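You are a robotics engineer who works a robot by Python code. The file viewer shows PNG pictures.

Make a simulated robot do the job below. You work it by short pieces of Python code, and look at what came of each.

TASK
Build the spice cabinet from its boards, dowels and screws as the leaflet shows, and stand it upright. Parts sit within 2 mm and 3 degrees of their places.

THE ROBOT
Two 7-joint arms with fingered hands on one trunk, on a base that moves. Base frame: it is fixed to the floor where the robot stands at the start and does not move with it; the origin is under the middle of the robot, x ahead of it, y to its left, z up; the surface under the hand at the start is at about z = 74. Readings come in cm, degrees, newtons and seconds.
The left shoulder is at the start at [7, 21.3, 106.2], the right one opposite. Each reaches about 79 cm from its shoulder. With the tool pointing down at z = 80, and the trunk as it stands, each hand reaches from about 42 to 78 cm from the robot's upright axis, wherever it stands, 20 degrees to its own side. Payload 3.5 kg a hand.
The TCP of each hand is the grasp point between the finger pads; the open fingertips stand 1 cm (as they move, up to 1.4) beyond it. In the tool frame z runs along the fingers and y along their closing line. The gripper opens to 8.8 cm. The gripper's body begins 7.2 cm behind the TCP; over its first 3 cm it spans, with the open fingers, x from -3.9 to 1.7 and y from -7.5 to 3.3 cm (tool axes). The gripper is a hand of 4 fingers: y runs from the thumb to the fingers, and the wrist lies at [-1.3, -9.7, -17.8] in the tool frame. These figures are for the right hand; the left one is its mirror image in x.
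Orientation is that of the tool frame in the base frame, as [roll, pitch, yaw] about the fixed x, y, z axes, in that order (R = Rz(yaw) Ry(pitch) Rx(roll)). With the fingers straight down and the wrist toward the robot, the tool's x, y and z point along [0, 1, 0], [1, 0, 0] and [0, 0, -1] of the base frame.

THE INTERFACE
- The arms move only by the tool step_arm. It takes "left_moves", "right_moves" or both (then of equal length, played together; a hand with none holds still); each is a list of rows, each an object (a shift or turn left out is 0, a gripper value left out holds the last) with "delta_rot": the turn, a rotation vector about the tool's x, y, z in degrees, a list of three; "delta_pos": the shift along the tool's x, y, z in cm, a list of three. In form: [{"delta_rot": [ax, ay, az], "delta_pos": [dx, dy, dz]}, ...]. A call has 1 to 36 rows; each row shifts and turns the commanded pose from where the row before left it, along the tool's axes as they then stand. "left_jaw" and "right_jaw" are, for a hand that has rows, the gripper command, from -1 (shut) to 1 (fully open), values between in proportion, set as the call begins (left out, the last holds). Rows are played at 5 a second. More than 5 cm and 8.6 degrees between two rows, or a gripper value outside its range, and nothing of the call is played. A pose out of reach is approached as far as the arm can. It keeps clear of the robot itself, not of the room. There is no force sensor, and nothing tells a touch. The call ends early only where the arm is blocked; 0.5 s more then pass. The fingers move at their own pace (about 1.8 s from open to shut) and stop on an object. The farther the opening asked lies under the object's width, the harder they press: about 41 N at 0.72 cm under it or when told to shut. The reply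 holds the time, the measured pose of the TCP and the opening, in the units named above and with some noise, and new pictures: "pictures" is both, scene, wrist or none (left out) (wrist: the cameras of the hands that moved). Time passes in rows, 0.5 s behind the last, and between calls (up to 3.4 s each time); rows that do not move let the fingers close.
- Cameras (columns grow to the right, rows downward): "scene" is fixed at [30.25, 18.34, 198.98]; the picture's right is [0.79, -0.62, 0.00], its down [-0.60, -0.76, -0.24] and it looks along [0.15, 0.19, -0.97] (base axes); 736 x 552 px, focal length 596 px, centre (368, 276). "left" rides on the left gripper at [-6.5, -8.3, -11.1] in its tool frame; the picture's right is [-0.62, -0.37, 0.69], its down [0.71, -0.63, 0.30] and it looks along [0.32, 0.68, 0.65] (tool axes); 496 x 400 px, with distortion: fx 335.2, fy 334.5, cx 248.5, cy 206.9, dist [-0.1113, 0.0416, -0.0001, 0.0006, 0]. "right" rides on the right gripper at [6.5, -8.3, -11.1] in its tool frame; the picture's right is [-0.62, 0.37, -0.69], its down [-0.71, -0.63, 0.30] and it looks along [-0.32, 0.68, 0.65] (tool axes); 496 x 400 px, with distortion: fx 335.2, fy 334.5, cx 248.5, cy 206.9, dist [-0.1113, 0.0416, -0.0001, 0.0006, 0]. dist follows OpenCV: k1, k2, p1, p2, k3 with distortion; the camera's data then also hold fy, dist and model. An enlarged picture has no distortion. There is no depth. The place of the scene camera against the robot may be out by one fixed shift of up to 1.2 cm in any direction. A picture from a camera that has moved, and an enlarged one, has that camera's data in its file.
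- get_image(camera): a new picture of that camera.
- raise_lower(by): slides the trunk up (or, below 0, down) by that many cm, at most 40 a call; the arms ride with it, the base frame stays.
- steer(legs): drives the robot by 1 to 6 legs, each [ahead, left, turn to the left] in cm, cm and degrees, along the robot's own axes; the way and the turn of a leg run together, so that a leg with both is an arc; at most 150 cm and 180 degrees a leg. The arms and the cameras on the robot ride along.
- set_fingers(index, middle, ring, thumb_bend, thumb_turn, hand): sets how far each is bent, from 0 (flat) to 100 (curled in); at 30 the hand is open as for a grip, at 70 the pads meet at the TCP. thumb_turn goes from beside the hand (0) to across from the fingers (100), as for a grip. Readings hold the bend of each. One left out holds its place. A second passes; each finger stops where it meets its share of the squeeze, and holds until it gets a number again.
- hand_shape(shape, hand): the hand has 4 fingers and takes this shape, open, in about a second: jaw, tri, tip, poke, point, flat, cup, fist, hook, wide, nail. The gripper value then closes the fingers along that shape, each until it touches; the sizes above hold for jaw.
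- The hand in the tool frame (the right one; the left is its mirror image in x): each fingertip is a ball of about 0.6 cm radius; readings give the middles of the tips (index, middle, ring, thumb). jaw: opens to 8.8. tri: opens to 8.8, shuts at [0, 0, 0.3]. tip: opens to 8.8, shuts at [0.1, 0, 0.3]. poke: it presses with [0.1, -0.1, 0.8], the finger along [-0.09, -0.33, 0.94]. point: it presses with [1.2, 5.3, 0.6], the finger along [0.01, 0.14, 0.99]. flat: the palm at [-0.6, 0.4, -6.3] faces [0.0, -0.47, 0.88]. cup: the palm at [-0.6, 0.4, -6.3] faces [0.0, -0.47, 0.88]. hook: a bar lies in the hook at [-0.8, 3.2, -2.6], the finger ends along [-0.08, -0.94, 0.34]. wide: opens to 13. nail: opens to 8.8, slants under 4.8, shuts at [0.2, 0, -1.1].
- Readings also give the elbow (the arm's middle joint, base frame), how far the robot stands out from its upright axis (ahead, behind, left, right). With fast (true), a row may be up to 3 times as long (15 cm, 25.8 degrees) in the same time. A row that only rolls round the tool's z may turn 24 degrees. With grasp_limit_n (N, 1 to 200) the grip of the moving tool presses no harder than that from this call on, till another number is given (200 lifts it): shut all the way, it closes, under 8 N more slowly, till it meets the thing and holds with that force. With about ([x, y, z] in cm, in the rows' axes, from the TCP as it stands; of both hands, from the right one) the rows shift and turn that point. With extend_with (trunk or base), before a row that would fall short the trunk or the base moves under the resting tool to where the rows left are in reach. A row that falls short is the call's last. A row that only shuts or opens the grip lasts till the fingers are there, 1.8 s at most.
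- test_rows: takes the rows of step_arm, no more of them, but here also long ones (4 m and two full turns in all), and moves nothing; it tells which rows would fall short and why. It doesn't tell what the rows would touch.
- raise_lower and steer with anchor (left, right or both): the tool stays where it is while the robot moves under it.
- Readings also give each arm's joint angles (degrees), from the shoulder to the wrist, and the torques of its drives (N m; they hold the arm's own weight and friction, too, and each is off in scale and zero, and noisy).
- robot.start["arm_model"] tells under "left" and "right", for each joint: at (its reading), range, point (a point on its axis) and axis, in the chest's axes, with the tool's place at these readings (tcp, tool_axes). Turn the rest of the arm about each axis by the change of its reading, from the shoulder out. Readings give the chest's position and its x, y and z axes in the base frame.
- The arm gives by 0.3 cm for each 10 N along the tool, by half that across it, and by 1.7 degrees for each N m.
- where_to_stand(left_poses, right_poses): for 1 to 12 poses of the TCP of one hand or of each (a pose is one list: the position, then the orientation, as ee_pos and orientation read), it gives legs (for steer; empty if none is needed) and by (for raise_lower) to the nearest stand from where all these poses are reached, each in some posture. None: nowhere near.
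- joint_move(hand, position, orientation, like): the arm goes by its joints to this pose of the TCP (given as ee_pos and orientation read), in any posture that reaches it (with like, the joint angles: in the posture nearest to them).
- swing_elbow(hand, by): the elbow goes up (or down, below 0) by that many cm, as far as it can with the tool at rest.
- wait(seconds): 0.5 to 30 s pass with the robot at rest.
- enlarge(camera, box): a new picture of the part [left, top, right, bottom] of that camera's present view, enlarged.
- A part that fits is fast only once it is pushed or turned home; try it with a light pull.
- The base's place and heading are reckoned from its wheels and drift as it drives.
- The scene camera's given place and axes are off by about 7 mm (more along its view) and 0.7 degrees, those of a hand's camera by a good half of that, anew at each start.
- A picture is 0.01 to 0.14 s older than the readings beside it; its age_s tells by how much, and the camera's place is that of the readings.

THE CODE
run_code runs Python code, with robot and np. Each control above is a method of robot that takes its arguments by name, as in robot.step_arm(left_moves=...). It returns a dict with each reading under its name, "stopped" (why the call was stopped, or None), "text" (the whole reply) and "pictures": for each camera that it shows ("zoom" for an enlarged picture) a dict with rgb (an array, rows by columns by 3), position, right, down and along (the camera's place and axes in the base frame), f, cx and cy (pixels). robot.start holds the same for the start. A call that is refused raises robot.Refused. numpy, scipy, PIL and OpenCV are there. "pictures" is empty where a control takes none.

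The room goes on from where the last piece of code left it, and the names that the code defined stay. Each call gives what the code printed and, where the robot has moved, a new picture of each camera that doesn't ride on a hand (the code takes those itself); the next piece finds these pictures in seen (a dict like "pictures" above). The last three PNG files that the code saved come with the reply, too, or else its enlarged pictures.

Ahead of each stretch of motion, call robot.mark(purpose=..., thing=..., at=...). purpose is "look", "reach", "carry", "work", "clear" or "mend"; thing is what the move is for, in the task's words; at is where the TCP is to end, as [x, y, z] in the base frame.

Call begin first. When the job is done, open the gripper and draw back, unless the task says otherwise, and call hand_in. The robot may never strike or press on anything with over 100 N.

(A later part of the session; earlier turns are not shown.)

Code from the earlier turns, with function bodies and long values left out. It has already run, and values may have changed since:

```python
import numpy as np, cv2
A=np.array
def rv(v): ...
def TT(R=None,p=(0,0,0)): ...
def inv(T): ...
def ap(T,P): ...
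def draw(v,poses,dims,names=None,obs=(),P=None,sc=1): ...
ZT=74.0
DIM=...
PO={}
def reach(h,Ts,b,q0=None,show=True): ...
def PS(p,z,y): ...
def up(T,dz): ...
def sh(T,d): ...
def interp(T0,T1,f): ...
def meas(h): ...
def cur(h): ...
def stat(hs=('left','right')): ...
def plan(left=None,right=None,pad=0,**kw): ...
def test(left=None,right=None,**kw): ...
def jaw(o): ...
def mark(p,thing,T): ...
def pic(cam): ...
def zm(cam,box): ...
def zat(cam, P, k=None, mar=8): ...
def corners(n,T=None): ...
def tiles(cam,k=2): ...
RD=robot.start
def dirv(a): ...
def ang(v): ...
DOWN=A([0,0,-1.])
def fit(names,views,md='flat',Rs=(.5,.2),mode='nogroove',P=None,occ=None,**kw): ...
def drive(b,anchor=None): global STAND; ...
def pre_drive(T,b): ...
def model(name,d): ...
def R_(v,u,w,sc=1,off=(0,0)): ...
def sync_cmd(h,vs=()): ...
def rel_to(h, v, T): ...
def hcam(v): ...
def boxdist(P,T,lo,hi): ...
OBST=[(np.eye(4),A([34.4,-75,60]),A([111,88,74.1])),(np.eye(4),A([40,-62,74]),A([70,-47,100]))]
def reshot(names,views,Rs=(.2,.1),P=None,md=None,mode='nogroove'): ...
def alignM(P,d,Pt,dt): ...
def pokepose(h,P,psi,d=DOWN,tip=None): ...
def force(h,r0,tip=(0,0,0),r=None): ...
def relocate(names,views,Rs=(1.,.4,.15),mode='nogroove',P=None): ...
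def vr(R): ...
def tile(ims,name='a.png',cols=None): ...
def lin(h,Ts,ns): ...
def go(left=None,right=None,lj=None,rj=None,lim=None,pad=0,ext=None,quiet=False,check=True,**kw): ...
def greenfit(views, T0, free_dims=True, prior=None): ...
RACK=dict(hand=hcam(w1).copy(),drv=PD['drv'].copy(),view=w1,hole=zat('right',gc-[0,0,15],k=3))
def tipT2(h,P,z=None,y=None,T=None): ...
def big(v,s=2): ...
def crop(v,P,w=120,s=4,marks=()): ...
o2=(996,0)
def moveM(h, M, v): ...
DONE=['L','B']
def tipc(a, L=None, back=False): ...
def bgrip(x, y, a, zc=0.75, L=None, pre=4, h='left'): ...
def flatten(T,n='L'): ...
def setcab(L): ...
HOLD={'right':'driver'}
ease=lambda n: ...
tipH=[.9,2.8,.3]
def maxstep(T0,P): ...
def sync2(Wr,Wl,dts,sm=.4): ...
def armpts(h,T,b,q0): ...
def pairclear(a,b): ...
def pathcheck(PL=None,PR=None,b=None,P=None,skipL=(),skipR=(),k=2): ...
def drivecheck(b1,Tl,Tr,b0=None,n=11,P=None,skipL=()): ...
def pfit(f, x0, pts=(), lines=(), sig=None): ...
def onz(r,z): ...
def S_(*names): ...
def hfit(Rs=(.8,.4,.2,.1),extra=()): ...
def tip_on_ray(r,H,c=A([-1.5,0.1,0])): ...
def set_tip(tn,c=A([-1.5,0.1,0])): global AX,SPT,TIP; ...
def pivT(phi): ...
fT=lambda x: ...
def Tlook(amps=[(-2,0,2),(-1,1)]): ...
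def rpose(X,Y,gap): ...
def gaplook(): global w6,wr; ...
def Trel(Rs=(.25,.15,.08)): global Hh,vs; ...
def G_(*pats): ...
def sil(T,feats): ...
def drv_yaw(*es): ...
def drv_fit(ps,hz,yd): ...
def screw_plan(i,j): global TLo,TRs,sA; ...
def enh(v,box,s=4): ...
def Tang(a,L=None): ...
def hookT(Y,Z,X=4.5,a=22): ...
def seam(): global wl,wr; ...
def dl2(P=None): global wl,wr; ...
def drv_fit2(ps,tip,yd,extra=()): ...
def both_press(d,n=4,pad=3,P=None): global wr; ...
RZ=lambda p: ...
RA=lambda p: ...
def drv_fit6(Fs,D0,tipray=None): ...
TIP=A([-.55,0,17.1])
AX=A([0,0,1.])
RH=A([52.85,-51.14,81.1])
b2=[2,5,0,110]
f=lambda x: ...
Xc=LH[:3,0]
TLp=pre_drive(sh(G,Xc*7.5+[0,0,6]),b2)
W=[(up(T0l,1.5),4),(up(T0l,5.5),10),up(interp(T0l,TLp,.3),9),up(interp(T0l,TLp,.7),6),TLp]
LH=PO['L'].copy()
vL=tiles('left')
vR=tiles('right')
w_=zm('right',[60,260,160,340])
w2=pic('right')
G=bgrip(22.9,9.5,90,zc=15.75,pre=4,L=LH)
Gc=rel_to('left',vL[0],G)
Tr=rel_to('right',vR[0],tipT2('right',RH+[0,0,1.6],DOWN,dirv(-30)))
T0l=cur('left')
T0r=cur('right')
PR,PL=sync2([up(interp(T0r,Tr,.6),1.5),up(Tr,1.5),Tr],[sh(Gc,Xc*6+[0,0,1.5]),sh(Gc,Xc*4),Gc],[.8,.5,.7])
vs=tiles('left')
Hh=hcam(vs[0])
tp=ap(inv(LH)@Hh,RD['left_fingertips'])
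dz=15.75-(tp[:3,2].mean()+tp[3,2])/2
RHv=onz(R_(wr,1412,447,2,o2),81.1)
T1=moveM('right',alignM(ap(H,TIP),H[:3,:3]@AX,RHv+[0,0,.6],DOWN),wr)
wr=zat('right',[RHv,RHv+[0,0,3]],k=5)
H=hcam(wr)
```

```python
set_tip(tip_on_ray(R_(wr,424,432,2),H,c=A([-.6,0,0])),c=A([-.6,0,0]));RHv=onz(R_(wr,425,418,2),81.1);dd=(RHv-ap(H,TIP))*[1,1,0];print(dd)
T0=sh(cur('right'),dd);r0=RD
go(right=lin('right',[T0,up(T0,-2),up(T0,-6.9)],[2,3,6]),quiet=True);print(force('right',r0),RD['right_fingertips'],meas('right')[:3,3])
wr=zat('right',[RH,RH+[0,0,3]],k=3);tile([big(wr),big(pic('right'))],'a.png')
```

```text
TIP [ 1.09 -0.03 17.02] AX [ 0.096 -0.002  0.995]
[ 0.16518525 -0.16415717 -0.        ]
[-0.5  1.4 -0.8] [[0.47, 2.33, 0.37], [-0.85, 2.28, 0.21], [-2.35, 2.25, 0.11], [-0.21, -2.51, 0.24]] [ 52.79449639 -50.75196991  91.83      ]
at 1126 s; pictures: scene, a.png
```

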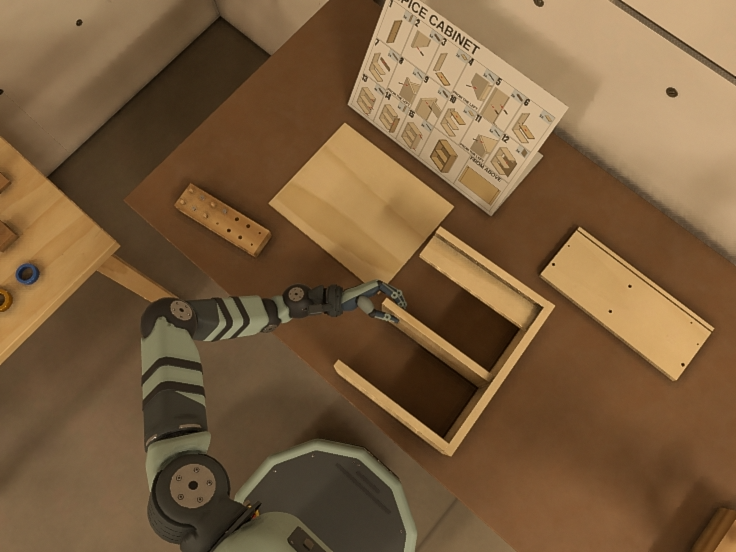

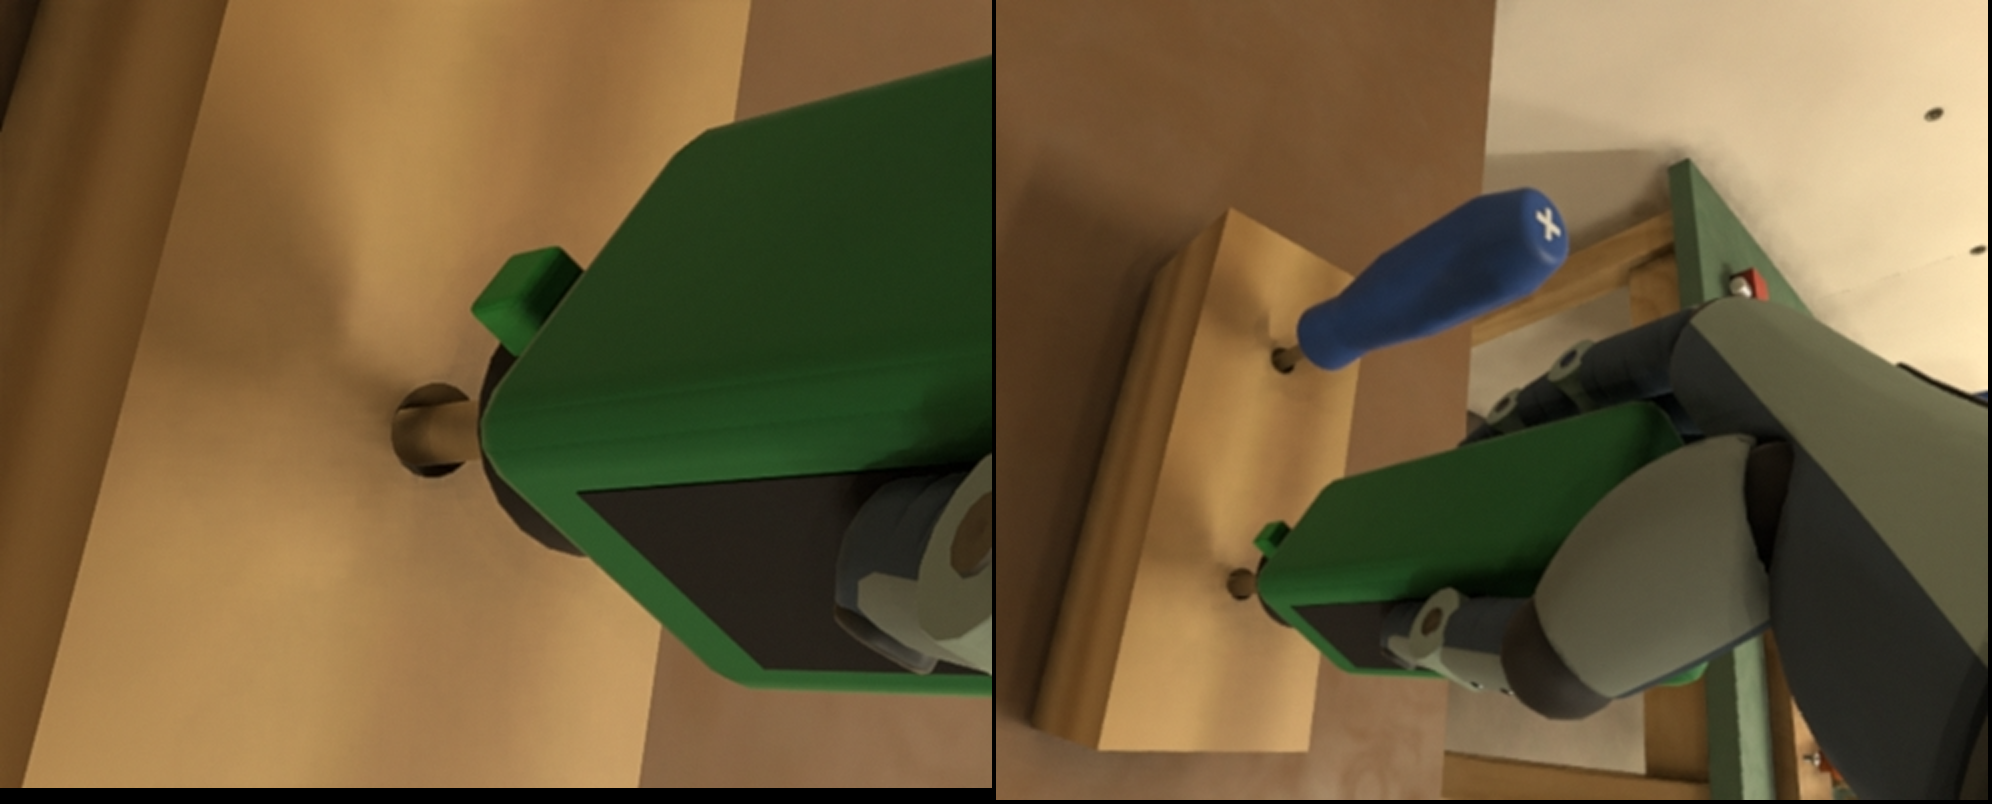

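```python
s=hfit(Rs=(.3,.15,.1));LH=PO['L'].copy();Gc=cur('left');sync_cmd('right')
LVt=PS([39.3,17.5,ZT],dirv(0),dirv(-90));print(LVt.round(2))
def hvpath(LH,LVt,n=36):
    out=[];LV0=tipc(90,LH)@LH;c0=ap(LV0,[0,0,17]);c1=ap(LVt,[0,0,17]);dy=vr(LVt[:3,:3]@LV0[:3,:3].T)[2]
    for f in ease(n):
        a=np.interp(f,[0,.1,.65,1],[0,10,48,90]);g=np.clip((f-.04)/.62,0,1);g=g*g*(3-2*g)
        out.append(TT(None,c0+(c1-c0)*g*[1,1,0])@TT(rv([0,0,dy*g]))@TT(None,-c0)@tipc(a,LH)@LH)
    return A(out)
HV=hvpath(LH,LVt,35);PLt=A([T@inv(LH)@Gc for T in HV]);print(maxstep(Gc,PLt))
T0r=cur('right');Tr1=up(T0r,-.2);Trk=PS([50,-36,103],DOWN,dirv(-20))
PR=A(list(lin('right',[Tr1],[1]))+[Tr1]*4+[up(Tr1,10*f) for f in ease(9)]+[interp(up(Tr1,10),Trk,f) for f in ease(8)]+[Trk]*13)
pathcheck(PLt,PR,P={n:PO[n] for n in('K','R','blk')},k=3);test(left=PLt,right=PR)
```

```text
cab moved [ 0.04  0.   -0.01  0.    0.14  0.  ] origin [38.96 -0.82 73.98]
[[-0.    0.    1.   39.3 ]
 [ 0.   -1.    0.   17.5 ]
 [ 1.    0.    0.   73.98]
 [ 0.    0.    0.    1.  ]]
(np.float64(2.1352279655101203), np.float64(5.040482318406841))
margin L [38, 42, 43, 38, 36, 36, 36, 32, 31, 31, 30, 29, 29]
margin R [23, 23, 22, 18, 16, 14, 9, 8, 8, 8, 8, 8, 8]
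world L [1, 3, 8, 12, 15, 18, 20, 22, 23, 23, 22, 21, 21]
world R [-3, -3, -3, -3, -3, -3, 4, 8, 8, 8, 8, 8, 8]
pair [57, 57, 57, 57, 57, 57, 57, 47, 38, 31, 27, 25, 25]
35 rows: every row is in reach
left fingertips at the last pose, as now bent (base frame): [[53.0, 17.1, 96.0], [52.8, 18.5, 96.0], [52.6, 19.7, 96.3], [50.9, 17.3, 96.1]]
right fingertips at the last pose, as now bent (base frame): [[57.1, -27.2, 102.7], [56.9, -28.5, 102.7], [56.6, -30.0, 102.9], [52.3, -27.0, 102.8]]
at 1126 s; pictures: scene, 3418_zoom.png
```

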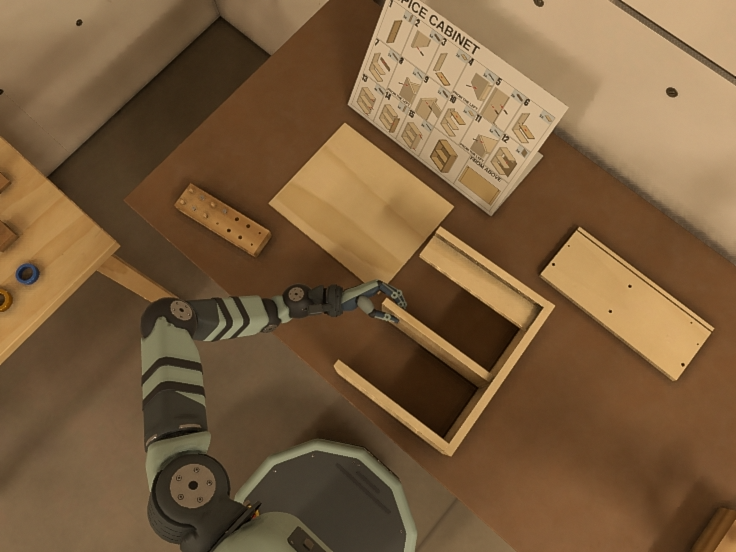

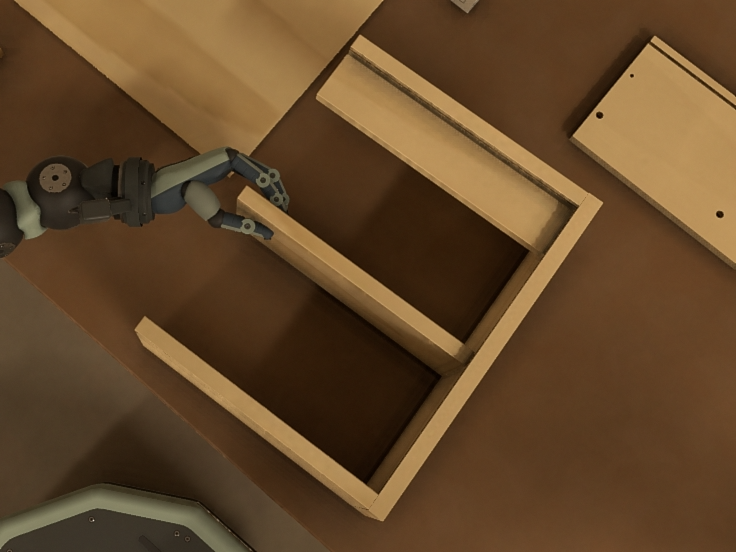

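```python
PR=A(list(lin('right',[Tr1],[1]))+[Tr1]*5+[up(Tr1,10.5*f) for f in ease(10)]+[up(Tr1,10.5)]*7)
mark('work','tip the frame onto its left side',PLt[-1])
go(left=PLt[:23],right=PR,rj=jaw(6.4));HOLD.pop('right');print(RD['left_fingertips'])
setcab(HV[22]);s=zat('scene',np.vstack([corners(n) for n in DONE]),mar=20)
wr=zat('right',[RH,RH+[0,0,16]],mar=25)
tile([big(wr),draw(s,PO,DIM,DONE,sc=1.35)],'a.png')
```

```text
left t 1132 p [55.13 21.55 98.32] dp [0.07 0.29 0.3 ] dr [ 0.53 -0.28 -0.69] open 0.42 q [120, 61, 68, 112, 41, -1, -28] elb [ 24.  51. 117.]
right t 1132 p [ 52.93 -50.86 102.26] dp [ 0.13 -0.1   0.13] dr [ 0.19  0.12 -0.02] open 6.44 q [158, 49, 7, 79, 50, -13, -44] elb [ 19. -38. 127.]
[[-0.55, 0.69, 0.32], [1.16, 0.82, 0.29], [2.43, 0.86, -0.01], [0.05, -1.27, 0.22]]
at 1132 s; pictures: scene, a.png
```

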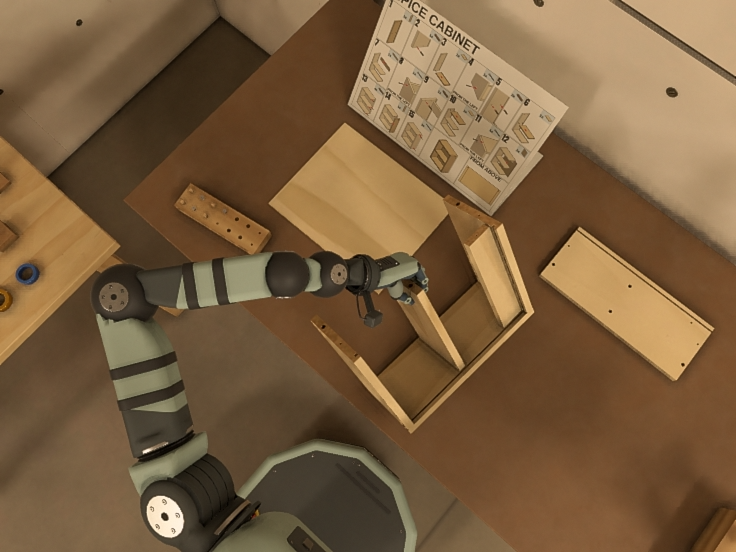

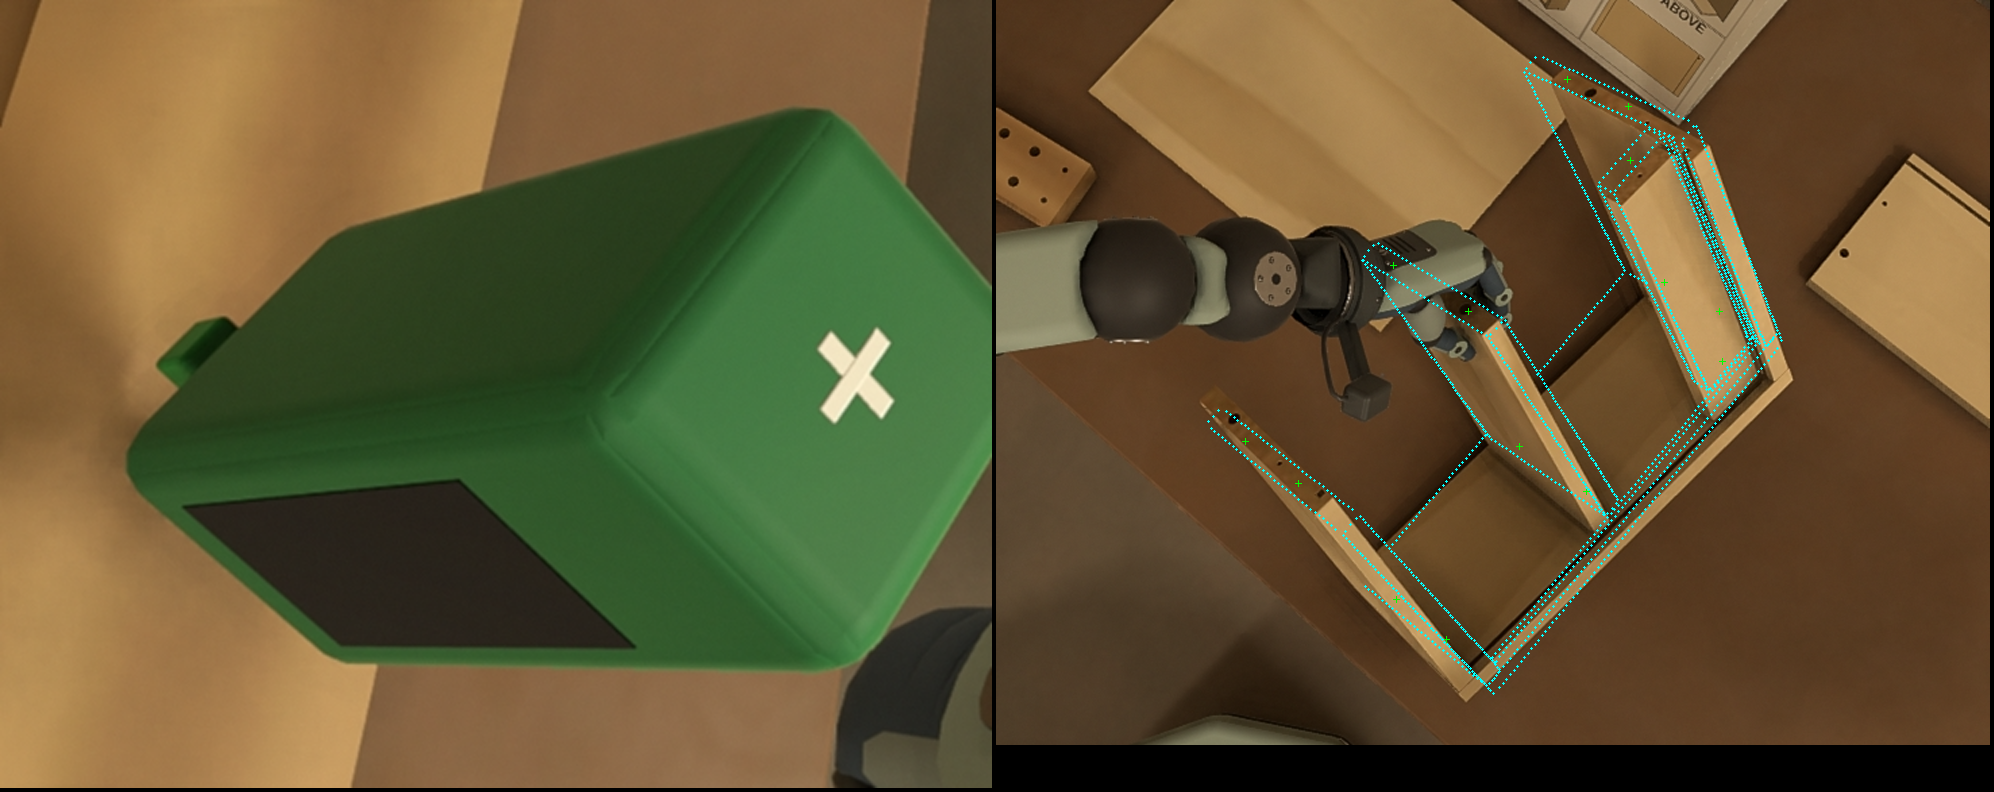

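```python
Dr=greenfit([wr],PS([52.6,-51.15,96.6],DOWN,dirv(-120)),False,prior=A([.5,.5,.2,3,3,10]));RACK['now']=Dr;print(Dr[:3,3],ang(Dr[:3,0]))
f=lambda x:PS([x[0],x[1],ZT],dirv(x[2]),[0,0,1])@TT(rv([0,0,x[3]]))
x,L=pfit(f,A([39.3,17.5,0,48.]),pts=[(s,1.35,(1234-996,418),[26.5,3.5,.75]),(s,1.35,(1279-996,463),[26.5,9,.75]),(s,1.35,(1591-996,93),[26.5,3.5,33.25]),(s,1.35,(1640-996,176),[26.5,11.95,29.8]),(s,1.35,(1792-996,379),[0,14,34]),(s,1.35,(1466-996,700),[0,14,0])])
setcab(L);print('grip in cab',ap(inv(L),meas('left')[:3,3]).round(2),vr((inv(L)@meas('left'))[:3,:3]@(inv(LH)@Gc)[:3,:3].T).round(1))
tile([draw(s,PO,DIM,DONE,sc=1.35),big(draw(pic('left'),PO,DIM,DONE))],'a.png')
```

```text
green med 0.014 [ 0.13  0.13 -0.15  0.57 -0.92  2.22  0.   -0.    0.  ]
[ 52.65028681 -51.32790501  96.75299596] -32.21373985610023
[38.74 18.41 -5.87 56.48] res 0.11
grip in cab [22.94  9.43 15.98] [4.2 3.  2.5]
at 1132 s; pictures: a.png
```

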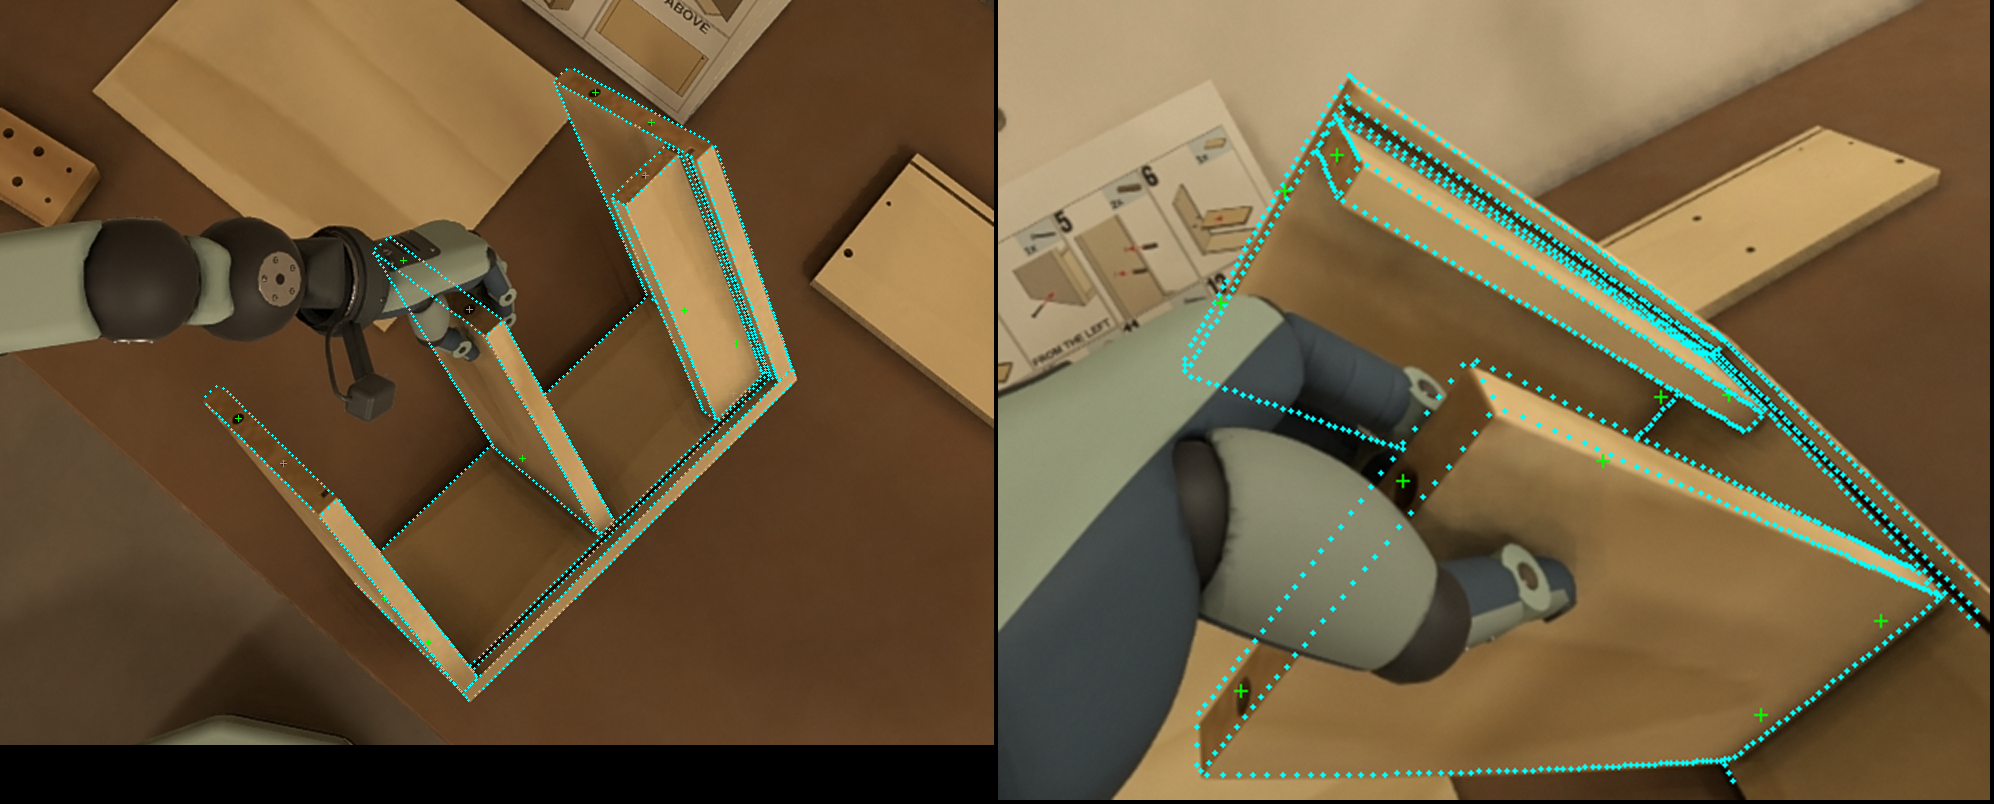

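```python
G1=cur('left');Gn=G1.copy();Gn[:3,:3]=(L@inv(LH)@Gc)[:3,:3]
PLt=A([tipc((90-x[3])*f,L)@interp(G1,Gn,f*.8) for f in ease(13)]);LV=tipc(90-x[3],L)@L
go(left=PLt,pad=1);print(RD['left_fingertips'])
setcab(flatten(LV));s=hfit(Rs=(.8,.4,.2,.1));LV=PO['L'].copy();print(ang(LV[:3,2]),corners('L')[::2].round(1))
tile([draw(s,PO,DIM,DONE,sc=1.35),big(draw(pic('left'),PO,DIM,DONE))],'a.png')
```

```text
left t 1135 p [53.51  7.39 96.92] dp [-0.11  0.08  0.41] dr [ 0.29 -0.35 -0.55] open 0.5 q [124, 17, 70, 106, 65, 8, -10] elb [ 33.  32. 125.]
[[-0.41, 0.81, 0.29], [0.72, 0.78, 0.25], [2.36, 0.71, -0.14], [-0.12, -1.26, 0.27]]
cab moved [ 0.   -0.01 -0.03 -0.16 -0.   -0.  ] origin [38.71 18.42 73.98]
-6.022946965724944 [[38.7 18.4 74. ]
 [37.2  4.5 74. ]
 [38.7 18.4 75.5]
 [37.2  4.5 75.5]]
at 1135 s; pictures: scene, a.png
```

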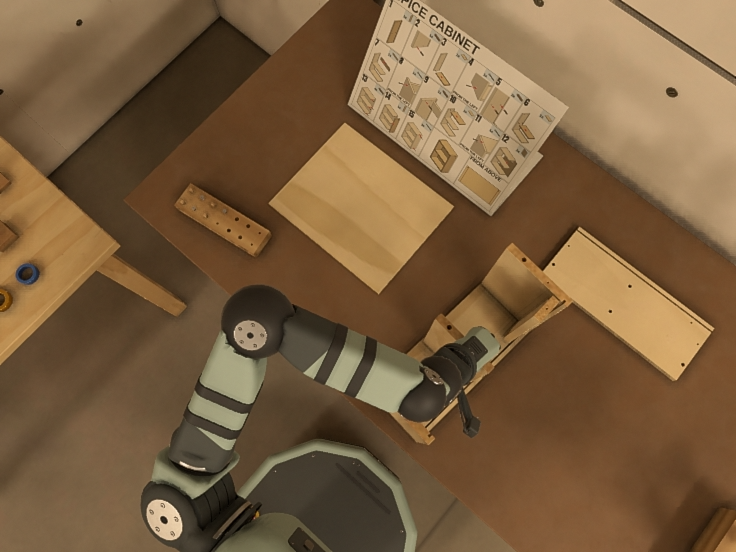

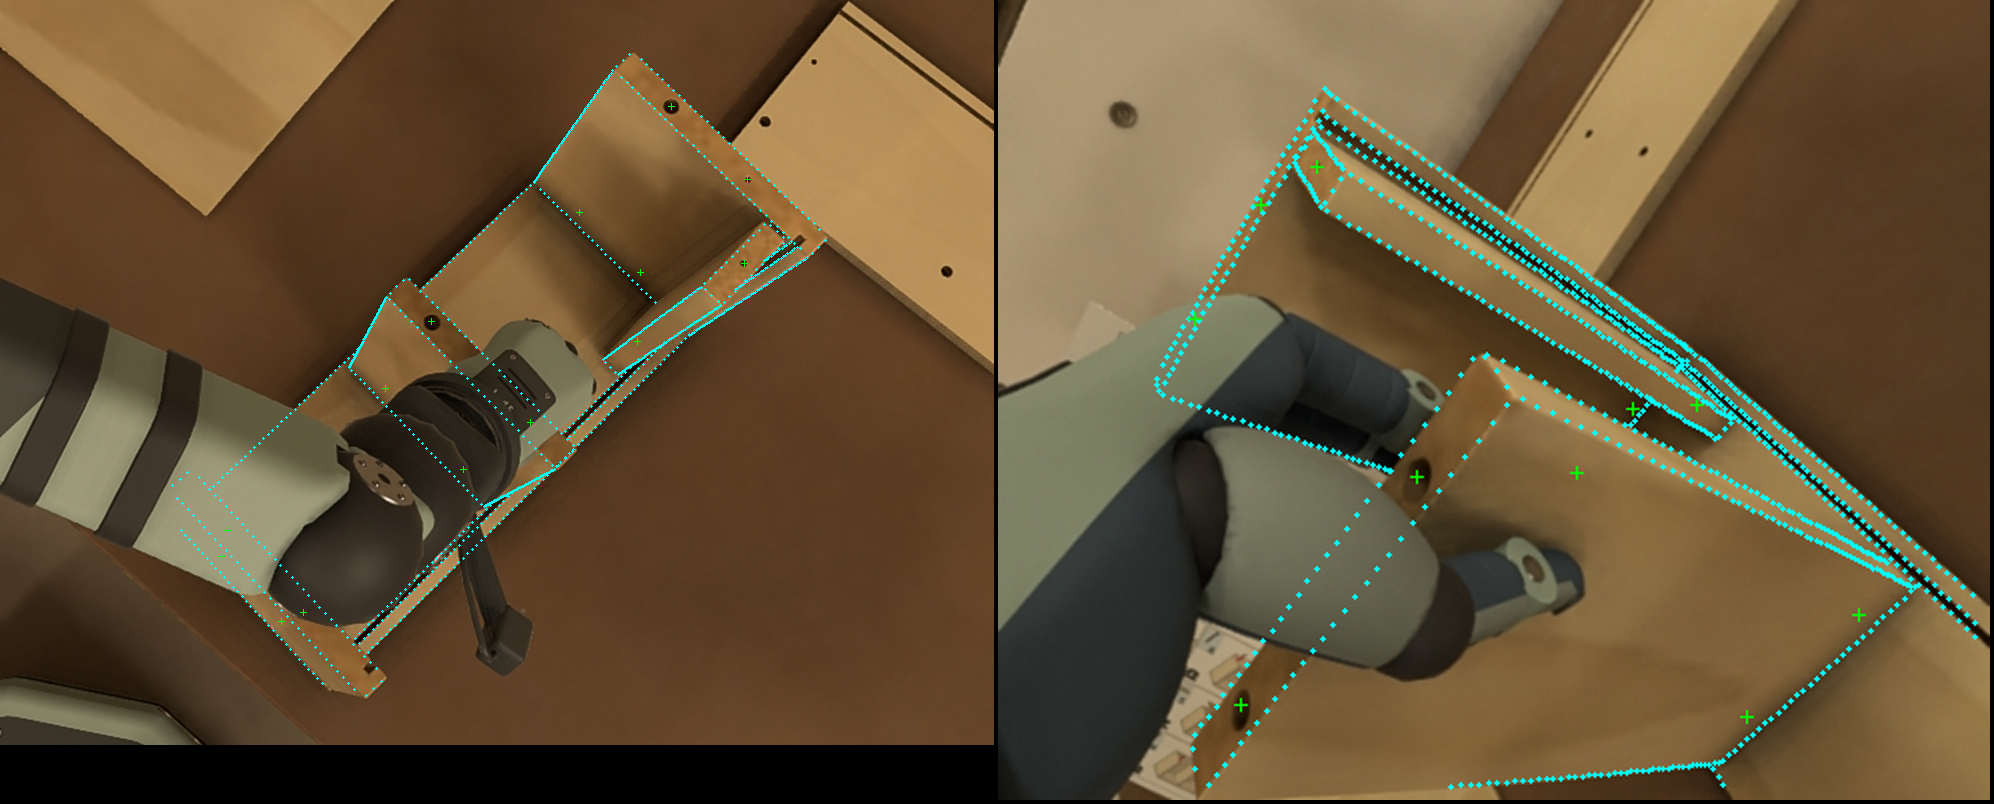

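```python
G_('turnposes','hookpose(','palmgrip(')
print();S_('turnposes','hookpose','palmgrip','Tpose');print(tipH)
m=model('K',DIM);print(m['lo'],m['hi'],PO['K'].round(2),corners('K').round(1)[[0,1,4,5,2,3]])
print({k:round(float(v),2) for k,v in DIM.items()})
```

```text
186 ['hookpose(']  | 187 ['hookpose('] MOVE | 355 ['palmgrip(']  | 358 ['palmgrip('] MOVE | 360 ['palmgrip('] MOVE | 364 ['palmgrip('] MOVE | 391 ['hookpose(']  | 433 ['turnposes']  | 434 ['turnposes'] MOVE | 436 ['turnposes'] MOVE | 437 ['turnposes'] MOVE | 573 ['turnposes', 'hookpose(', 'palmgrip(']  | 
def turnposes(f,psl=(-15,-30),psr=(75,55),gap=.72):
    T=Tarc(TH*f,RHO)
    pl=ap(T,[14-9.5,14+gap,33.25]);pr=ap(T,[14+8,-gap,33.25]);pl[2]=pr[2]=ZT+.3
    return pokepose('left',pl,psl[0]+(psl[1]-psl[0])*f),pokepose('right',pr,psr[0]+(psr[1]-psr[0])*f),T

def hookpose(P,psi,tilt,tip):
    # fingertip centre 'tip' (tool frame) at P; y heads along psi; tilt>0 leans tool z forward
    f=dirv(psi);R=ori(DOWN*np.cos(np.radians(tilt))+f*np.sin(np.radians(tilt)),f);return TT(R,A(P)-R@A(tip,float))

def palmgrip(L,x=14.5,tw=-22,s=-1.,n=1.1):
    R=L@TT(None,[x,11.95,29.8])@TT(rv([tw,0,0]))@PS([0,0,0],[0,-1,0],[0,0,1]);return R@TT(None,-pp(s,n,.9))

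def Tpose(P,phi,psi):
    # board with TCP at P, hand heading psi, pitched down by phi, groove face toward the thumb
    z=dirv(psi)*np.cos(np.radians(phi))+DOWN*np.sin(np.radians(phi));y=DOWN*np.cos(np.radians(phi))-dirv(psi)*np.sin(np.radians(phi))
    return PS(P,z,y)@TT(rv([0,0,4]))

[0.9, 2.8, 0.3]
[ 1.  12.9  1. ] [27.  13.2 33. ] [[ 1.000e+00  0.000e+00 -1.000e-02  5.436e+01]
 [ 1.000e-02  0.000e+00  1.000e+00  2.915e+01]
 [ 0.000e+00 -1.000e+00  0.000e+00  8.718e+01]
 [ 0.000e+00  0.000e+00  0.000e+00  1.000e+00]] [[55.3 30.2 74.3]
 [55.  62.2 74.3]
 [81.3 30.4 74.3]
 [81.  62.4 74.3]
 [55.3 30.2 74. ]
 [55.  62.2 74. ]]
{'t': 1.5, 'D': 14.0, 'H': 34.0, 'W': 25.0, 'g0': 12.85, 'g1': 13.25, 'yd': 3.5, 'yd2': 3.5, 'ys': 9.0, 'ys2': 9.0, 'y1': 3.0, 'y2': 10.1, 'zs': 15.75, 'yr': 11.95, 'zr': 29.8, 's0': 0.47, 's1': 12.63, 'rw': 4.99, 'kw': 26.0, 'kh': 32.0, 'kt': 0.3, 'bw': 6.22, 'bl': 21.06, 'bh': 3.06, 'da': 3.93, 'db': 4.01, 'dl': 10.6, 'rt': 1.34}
at 1135 s; pictures: none, as the robot has not moved
```

```python
gB=ap(LV,[26.5,13.05,1.25]);gT=ap(LV,[26.5,13.05,32.75])
sB=zat('scene',gB,k=6);sT=zat('scene',gT,k=6);lT=zat('left',gT,k=6)
def gpts(L,z0,z1): return ap(L,[[26.5,y,z] for y in(12.85,13.25) for z in(z0,z1)])
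tile([crop(sB,gB,w=60,s=8),crop(sT,gT,w=60,s=8)],'a.png');tile([big(lT)],'b.png');S_('crop','CC')
```

```text
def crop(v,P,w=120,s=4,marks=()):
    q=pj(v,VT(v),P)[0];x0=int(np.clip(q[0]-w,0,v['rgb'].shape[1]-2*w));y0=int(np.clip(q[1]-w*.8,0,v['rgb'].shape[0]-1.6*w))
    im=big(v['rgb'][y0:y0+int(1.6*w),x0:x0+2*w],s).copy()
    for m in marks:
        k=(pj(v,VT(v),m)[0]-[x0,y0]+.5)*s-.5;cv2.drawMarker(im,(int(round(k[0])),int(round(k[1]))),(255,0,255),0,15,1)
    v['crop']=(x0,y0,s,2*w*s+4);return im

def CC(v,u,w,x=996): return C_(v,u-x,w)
at 1135 s; pictures: a.png, b.png
```

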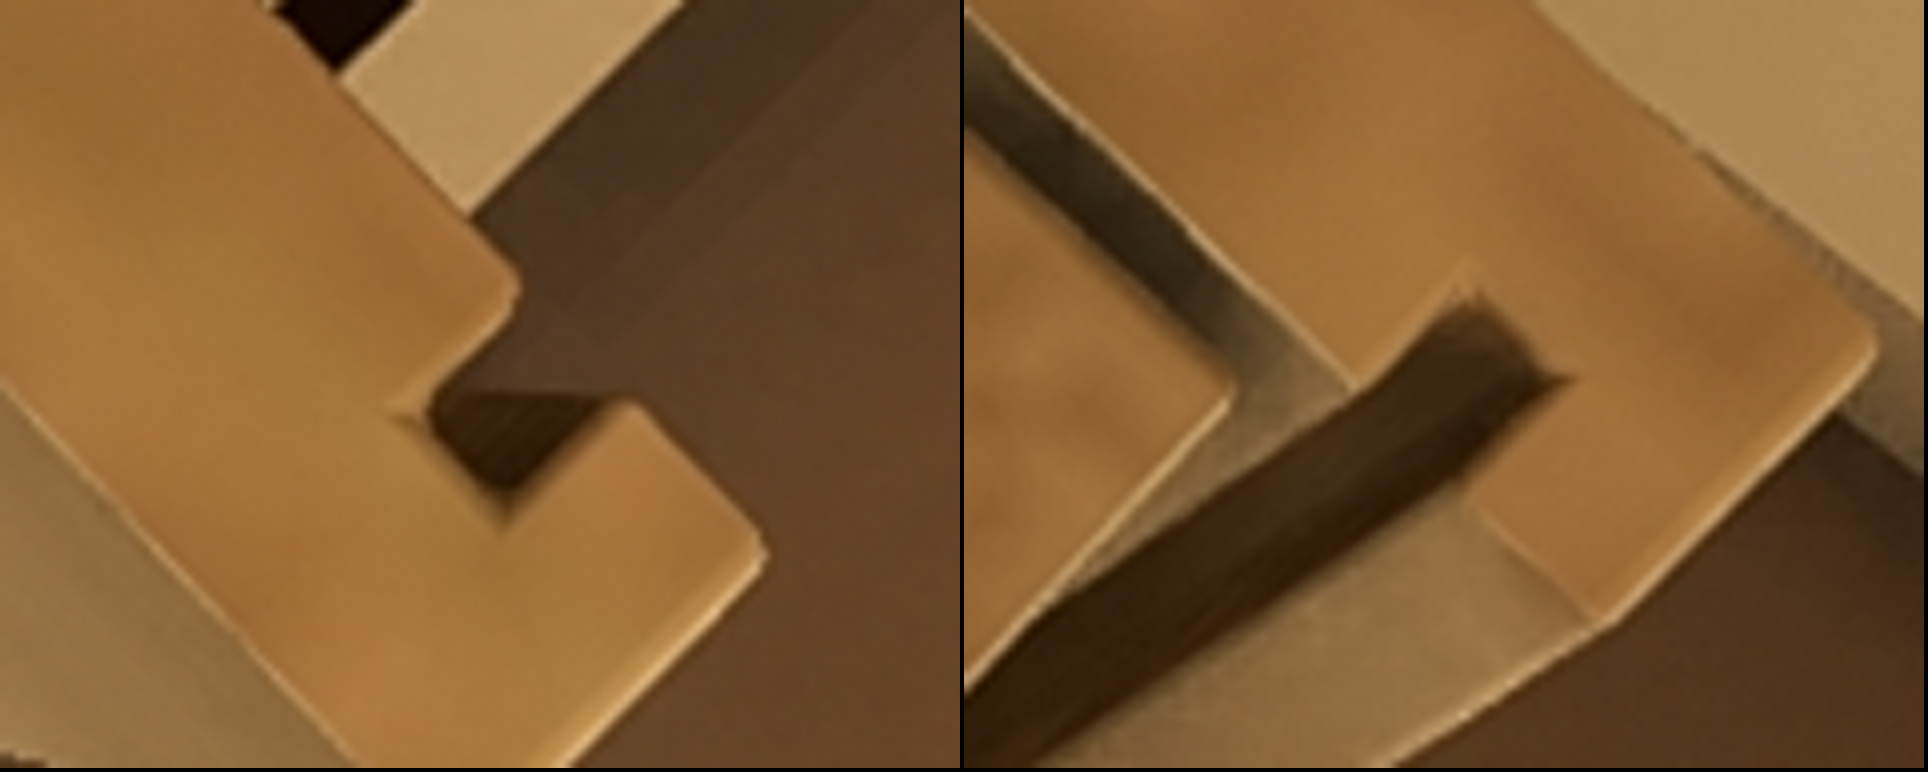

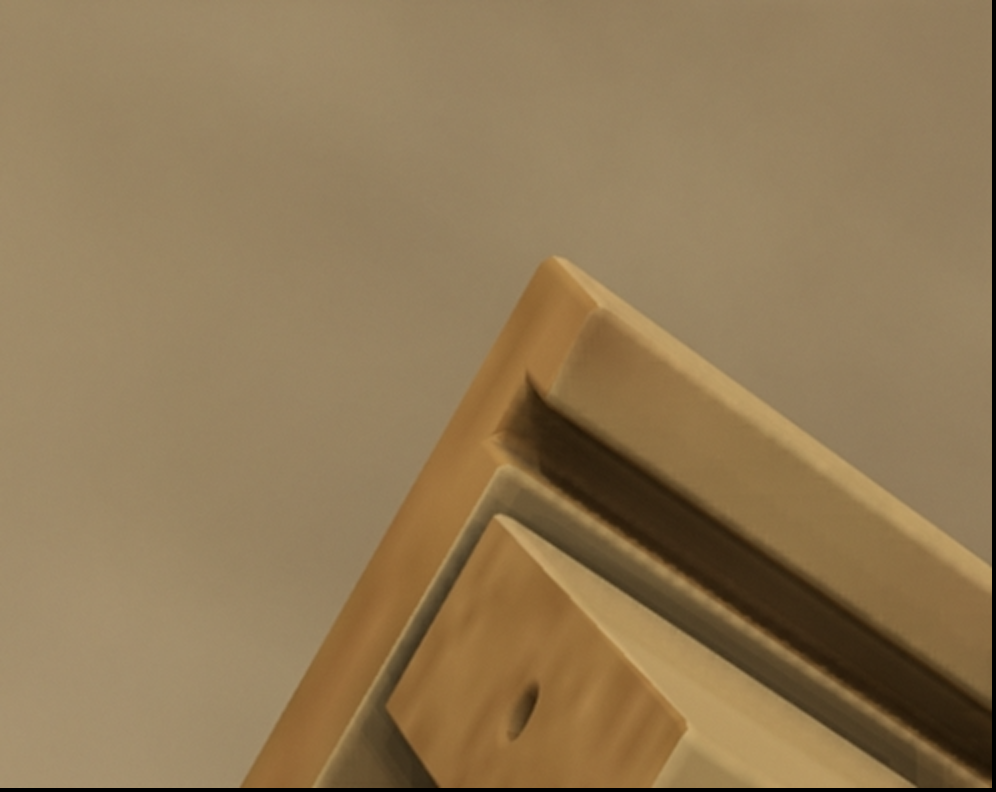

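```python
s=zat('scene',corners('K'),mar=15);fit(['K'],[s],md='flat',Rs=(.4,.2,.1),mode='sil');K0=PO['K'].copy();print(corners('K').round(2)[[0,1,4,5]])
bc=corners('blk');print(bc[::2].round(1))
Kd=A([-25.3,-8.9,0])
def kpoke(f,gap=.55,psl=-8,psr=8,z=.05):
    T=sh(K0,Kd*f);pl=ap(T,[27+gap,13.05,17+13.]);pr=ap(T,[27+gap,13.05,17-4.5]);pl[2]=pr[2]=ZT+z
    return pokepose('left',pl,psl),pokepose('right',pr,psr),T
for b in([12,50,0,110],[8,50,0,110],[8,46,0,105],[10,48,10,105],[6,44,5,102],[10,50,0,102]):
    o_=[]
    for f in(0,.5,1):
        l,r,T=kpoke(f);A1=armpts('left',l,b,[60,30,30,50,0,-20,0]);A2=armpts('right',r,b,[60,30,30,50,0,-20,0])
        keep=np.ones(len(A2[1]),bool);keep[6+5]=False;keep[6+6]=False
        o_.append([round(A1[2]),round(A2[2]),round(pairclear(A1,A2)),round(min((boxdist(A2[0],PO[n],model(n,DIM)['lo'],model(n,DIM)['hi'])-A2[1]).min() for n in DONE)),round(min((boxdist(a_[0],*OBST[2])-a_[1]).min() for a_ in(A1,A2))),round((boxdist(A1[0],PO['blk'],model('blk',DIM)['lo'],model('blk',DIM)['hi']+[0,0,1.5])-A1[1]).min())])
    print(b,o_)
S_('_sph1','spheres')
```

```text
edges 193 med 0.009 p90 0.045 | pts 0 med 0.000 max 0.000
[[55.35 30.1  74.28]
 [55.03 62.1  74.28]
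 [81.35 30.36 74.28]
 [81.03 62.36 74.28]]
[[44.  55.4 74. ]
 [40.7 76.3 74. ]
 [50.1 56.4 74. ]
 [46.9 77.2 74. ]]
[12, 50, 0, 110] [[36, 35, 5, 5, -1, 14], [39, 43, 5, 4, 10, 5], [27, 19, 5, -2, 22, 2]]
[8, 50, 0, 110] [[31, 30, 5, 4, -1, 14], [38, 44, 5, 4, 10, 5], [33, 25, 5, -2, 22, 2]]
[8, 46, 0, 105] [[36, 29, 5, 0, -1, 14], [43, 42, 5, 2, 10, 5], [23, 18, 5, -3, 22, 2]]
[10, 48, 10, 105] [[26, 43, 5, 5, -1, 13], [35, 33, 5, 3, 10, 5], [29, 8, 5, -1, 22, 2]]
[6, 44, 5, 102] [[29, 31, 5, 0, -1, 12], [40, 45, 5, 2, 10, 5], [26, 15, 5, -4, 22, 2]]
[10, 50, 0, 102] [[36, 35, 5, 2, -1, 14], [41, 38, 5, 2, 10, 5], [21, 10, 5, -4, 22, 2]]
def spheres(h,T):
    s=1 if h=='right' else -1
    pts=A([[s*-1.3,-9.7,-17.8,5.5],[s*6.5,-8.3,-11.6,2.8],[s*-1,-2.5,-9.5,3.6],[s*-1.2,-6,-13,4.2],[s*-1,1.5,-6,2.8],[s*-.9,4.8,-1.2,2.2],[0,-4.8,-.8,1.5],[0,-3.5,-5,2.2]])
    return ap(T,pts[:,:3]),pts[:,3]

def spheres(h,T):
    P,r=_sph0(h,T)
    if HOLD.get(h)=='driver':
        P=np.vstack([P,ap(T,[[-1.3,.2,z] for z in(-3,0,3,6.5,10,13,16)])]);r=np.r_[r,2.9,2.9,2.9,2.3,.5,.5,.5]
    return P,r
at 1135 s; pictures: 3435_zoom.png
```

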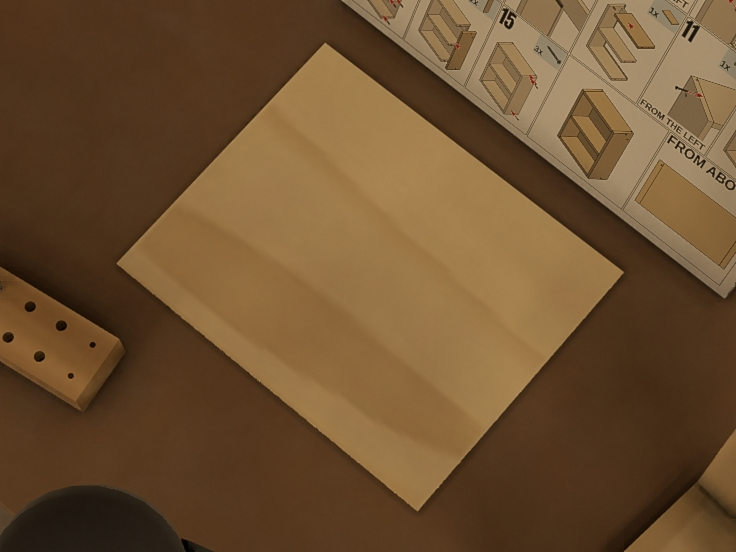

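```python
K1=sh(K0,[0,-9.4,0]);K2=sh(K1,[-25.3,0,0])
def ktip(T,x,z): P=ap(T,[x,13.05,z]);P[2]=ZT;return P
PA=[pokepose('left',ktip(T,14,33.55),-35) for T in(K0,K1)];PB=[pokepose('left',ktip(T,27.55,17),-15) for T in(K1,K2)]
for b in([10,25,0,110],[14,35,0,110],[12,30,0,110],[12,35,-10,110],[12,30,0,104]):
    print(b,round(reach('left',PA+PB,b,show=False)),[round(min((boxdist(a_[0],PO[n],model(n,DIM)['lo'],model(n,DIM)['hi'])-a_[1]).min() for n in DONE)) for a_ in [armpts('left',T,b,[60,30,30,50,0,-20,0]) for T in PA+PB]])
GKr=PS([2.5,13.05,17],[1,0,0],[0,-1,0])@TT(rv([0,0,-4]),[.45,0,0]);GKl=PS([2.5,13.05,17],[1,0,0],[0,-1,0])@TT(rv([0,0,4]),[-.45,0,0])
print((K2@GKr).round(2))
for h,Gk,bs in(('right',GKr,([-20,52,0],[-22,45,10],[-25,52,0],[-15,52,-15],[-28,45,0])),('left',GKl,([-20,20,0],[-25,15,0],[-25,25,-10],[-28,28,0]))):
    for b in bs:
        print(h,b,[round(reach(h,[sh(K2@Gk,[-6,0,0]),K2@Gk],b+[c_],show=False)) for c_ in(110,100,92)])
```

```text
[10, 25, 0, 110] 23 [35, 34, 17, 14]
[14, 35, 0, 110] 21 [44, 35, 17, 14]
[12, 30, 0, 110] 21 [40, 35, 17, 14]
[12, 35, -10, 110] 18 [43, 35, 17, 14]
[12, 30, 0, 104] 12 [40, 35, 17, 14]
[[-1.000e-02 -0.000e+00  1.000e+00  3.139e+01]
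 [ 1.000e+00  7.000e-02  1.000e-02  3.717e+01]
 [-7.000e-02  1.000e+00  0.000e+00  7.413e+01]
 [ 0.000e+00  0.000e+00  0.000e+00  1.000e+00]]
right [-20, 52, 0] [6, 11, 1]
right [-22, 45, 10] [3, 7, -26]
right [-25, 52, 0] [-42, 12, 8]
right [-15, 52, -15] [14, 12, 0]
right [-28, 45, 0] [-44, 11, 5]
left [-20, 20, 0] [5, 11, 2]
left [-25, 15, 0] [-50, 11, 12]
left [-25, 25, -10] [-5, 9, -3]
left [-28, 28, 0] [-45, 11, 5]
at 1135 s; pictures: none, as the robot has not moved
```

```python
def Kpose(P,phi,psi):
    # panel pose: pinch point at P, hanging direction pitched down by phi, heading psi (as it lies: phi=0, psi=0)
    R=rv([0,0,psi])@rv([0,phi,0])@A([[1,0,0],[0,0,1],[0,-1,0.]]);return TT(R,A(P)-R@A([2.5,13.05,17]))
def Gk(h,down):
    s=1 if h=='right' else -1
    return PS([2.5,13.05,17],[1,0,0],[0,-1 if down else 1,0])@TT(rv([0,0,-4*s]),[.45*s,0,0])
g0=ap(K2,[2.5,13.05,17]);print(g0)
def keysK(dpsi): return [([*g0[:2],g0[2]],0,0),([33,g0[1],84],24,0),([35,g0[1]+1,93],50,0),([37,g0[1]+3,98.5],78,0),([39,g0[1]+5,101.5],90,dpsi*.2),([40,g0[1]+5,103],90,dpsi*.6),([40,g0[1]+5,105],90,dpsi)]
for h,dn,dp_,bs in(('right',1,84,([-20,52,0],[-15,52,-15],[-18,52,-8])),('right',0,-96,([-20,52,0],[-12,52,0],[-15,52,-15],[-15,45,10])),('left',1,-96,([-20,20,0],[-15,15,15],[-15,10,20])),('left',0,84,([-20,20,0],[-12,20,0],[-15,15,15]))):
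    for b in bs:
        Ts=[Kpose(*k)@Gk(h,dn) for k in keysK(dp_)];Ts=[sh(Ts[0],[-6,0,0])]+Ts
        print(h,'down' if dn else 'up',b,[round(reach(h,Ts,b+[c_],show=False)) for c_ in(110,104,98)])
Ts=[Kpose(*k)@Gk('right',1) for k in keysK(84)];reach('right',[sh(Ts[0],[-6,0,0])]+Ts,[-15,52,-15,104])
```

```text
[31.39222904 36.7157248  74.13455114]
right down [-20, 52, 0] [6, -169, -163]
right down [-15, 52, -15] [11, -191, -222]
right down [-18, 52, -8] [10, 5, -217]
right up [-20, 52, 0] [-65, -47, -67]
right up [-12, 52, 0] [-59, -118, -174]
right up [-15, 52, -15] [-307, -333, -347]
right up [-15, 45, 10] [-102, -168, -89]
left down [-20, 20, 0] [5, 6, -137]
left down [-15, 15, 15] [10, -9, -27]
left down [-15, 10, 20] [-15, -29, -47]
left up [-20, 20, 0] [-80, -100, -75]
left up [-12, 20, 0] [-46, -101, -159]
left up [-15, 15, 15] [-116, -153, -264]
 q [ 71. -21.  -2.  98.   1. 113. -10.] err 19.3 mar 2 elb [13. 33. 92.] wr [ 3. 35. 65.]
 q [ 74. -21.  -2.  84.   0. 113. -10.] err 11.2 mar 2 elb [14. 33. 94.] wr [12. 35. 64.]
 q [108.  -7.  24. 120.  19. 113.  -6.] err 0.0 mar 2 elb [ 15.  27. 110.] wr [13. 35. 82.]
 q [121.  18.  63. 127.  56.  63.  -6.] err 0.0 mar 17 elb [  9.  17. 118.] wr [ 16.  36. 100.]
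 q [133.  14.  69. 103.  56.   9. -17.] err 0.0 mar 28 elb [  7.  20. 123.] wr [ 24.  38. 114.]
 q [131.   9.  70.  80.  53. -19. -43.] err 0.0 mar 31 elb [  8.  22. 123.] wr [ 30.  38. 119.]
 q [128.   8.  67.  64.  43. -44. -77.] err 0.0 mar 31 elb [  9.  22. 121.] wr [ 35.  33. 121.]
 q [124.  -2.  45.  40.  -5. -82. -71.] err 0.0 mar 21 elb [ 12.  26. 119.] wr [ 40.  32. 123.]
at 1135 s; pictures: none, as the robot has not moved
```

```python
def raiseK(h,dpsi,p0=20,n=3):
    ks=keysK(dpsi);ks[0]=(ks[0][0],p0,0);Ts=[Kpose(*k)@Gk(h,1) for k in ks];Ts=[Ts[0]@TT(None,[0,0,-6])]+Ts
    return [Ts[0]]+[interp(a,b,(i+1)/n) for a,b in zip(Ts,Ts[1:]) for i in range(n)]
for h,dp_,bs in(('right',84,([-20,52,0],[-15,52,-15],[-18,52,-8],[-15,45,0],[-15,40,10],[-12,52,-15])),('left',-96,([-20,20,0],[-15,15,15],[-15,25,5],[-15,30,-5]))):
    for b in bs: print(h,b,[round(reach(h,raiseK(h,dp_),b+[c_],show=False)) for c_ in(110,104)])
```

```text
right [-20, 52, 0] [8, -113]
right [-15, 52, -15] [8, -102]
right [-18, 52, -8] [9, 2]
right [-15, 45, 0] [-289, -297]
right [-15, 40, 10] [-282, -287]
right [-12, 52, -15] [-123, -322]
left [-20, 20, 0] [12, 6]
left [-15, 15, 15] [10, -9]
left [-15, 25, 5] [-266, -248]
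left [-15, 30, -5] [-280, -277]
at 1135 s; pictures: none, as the robot has not moved
```

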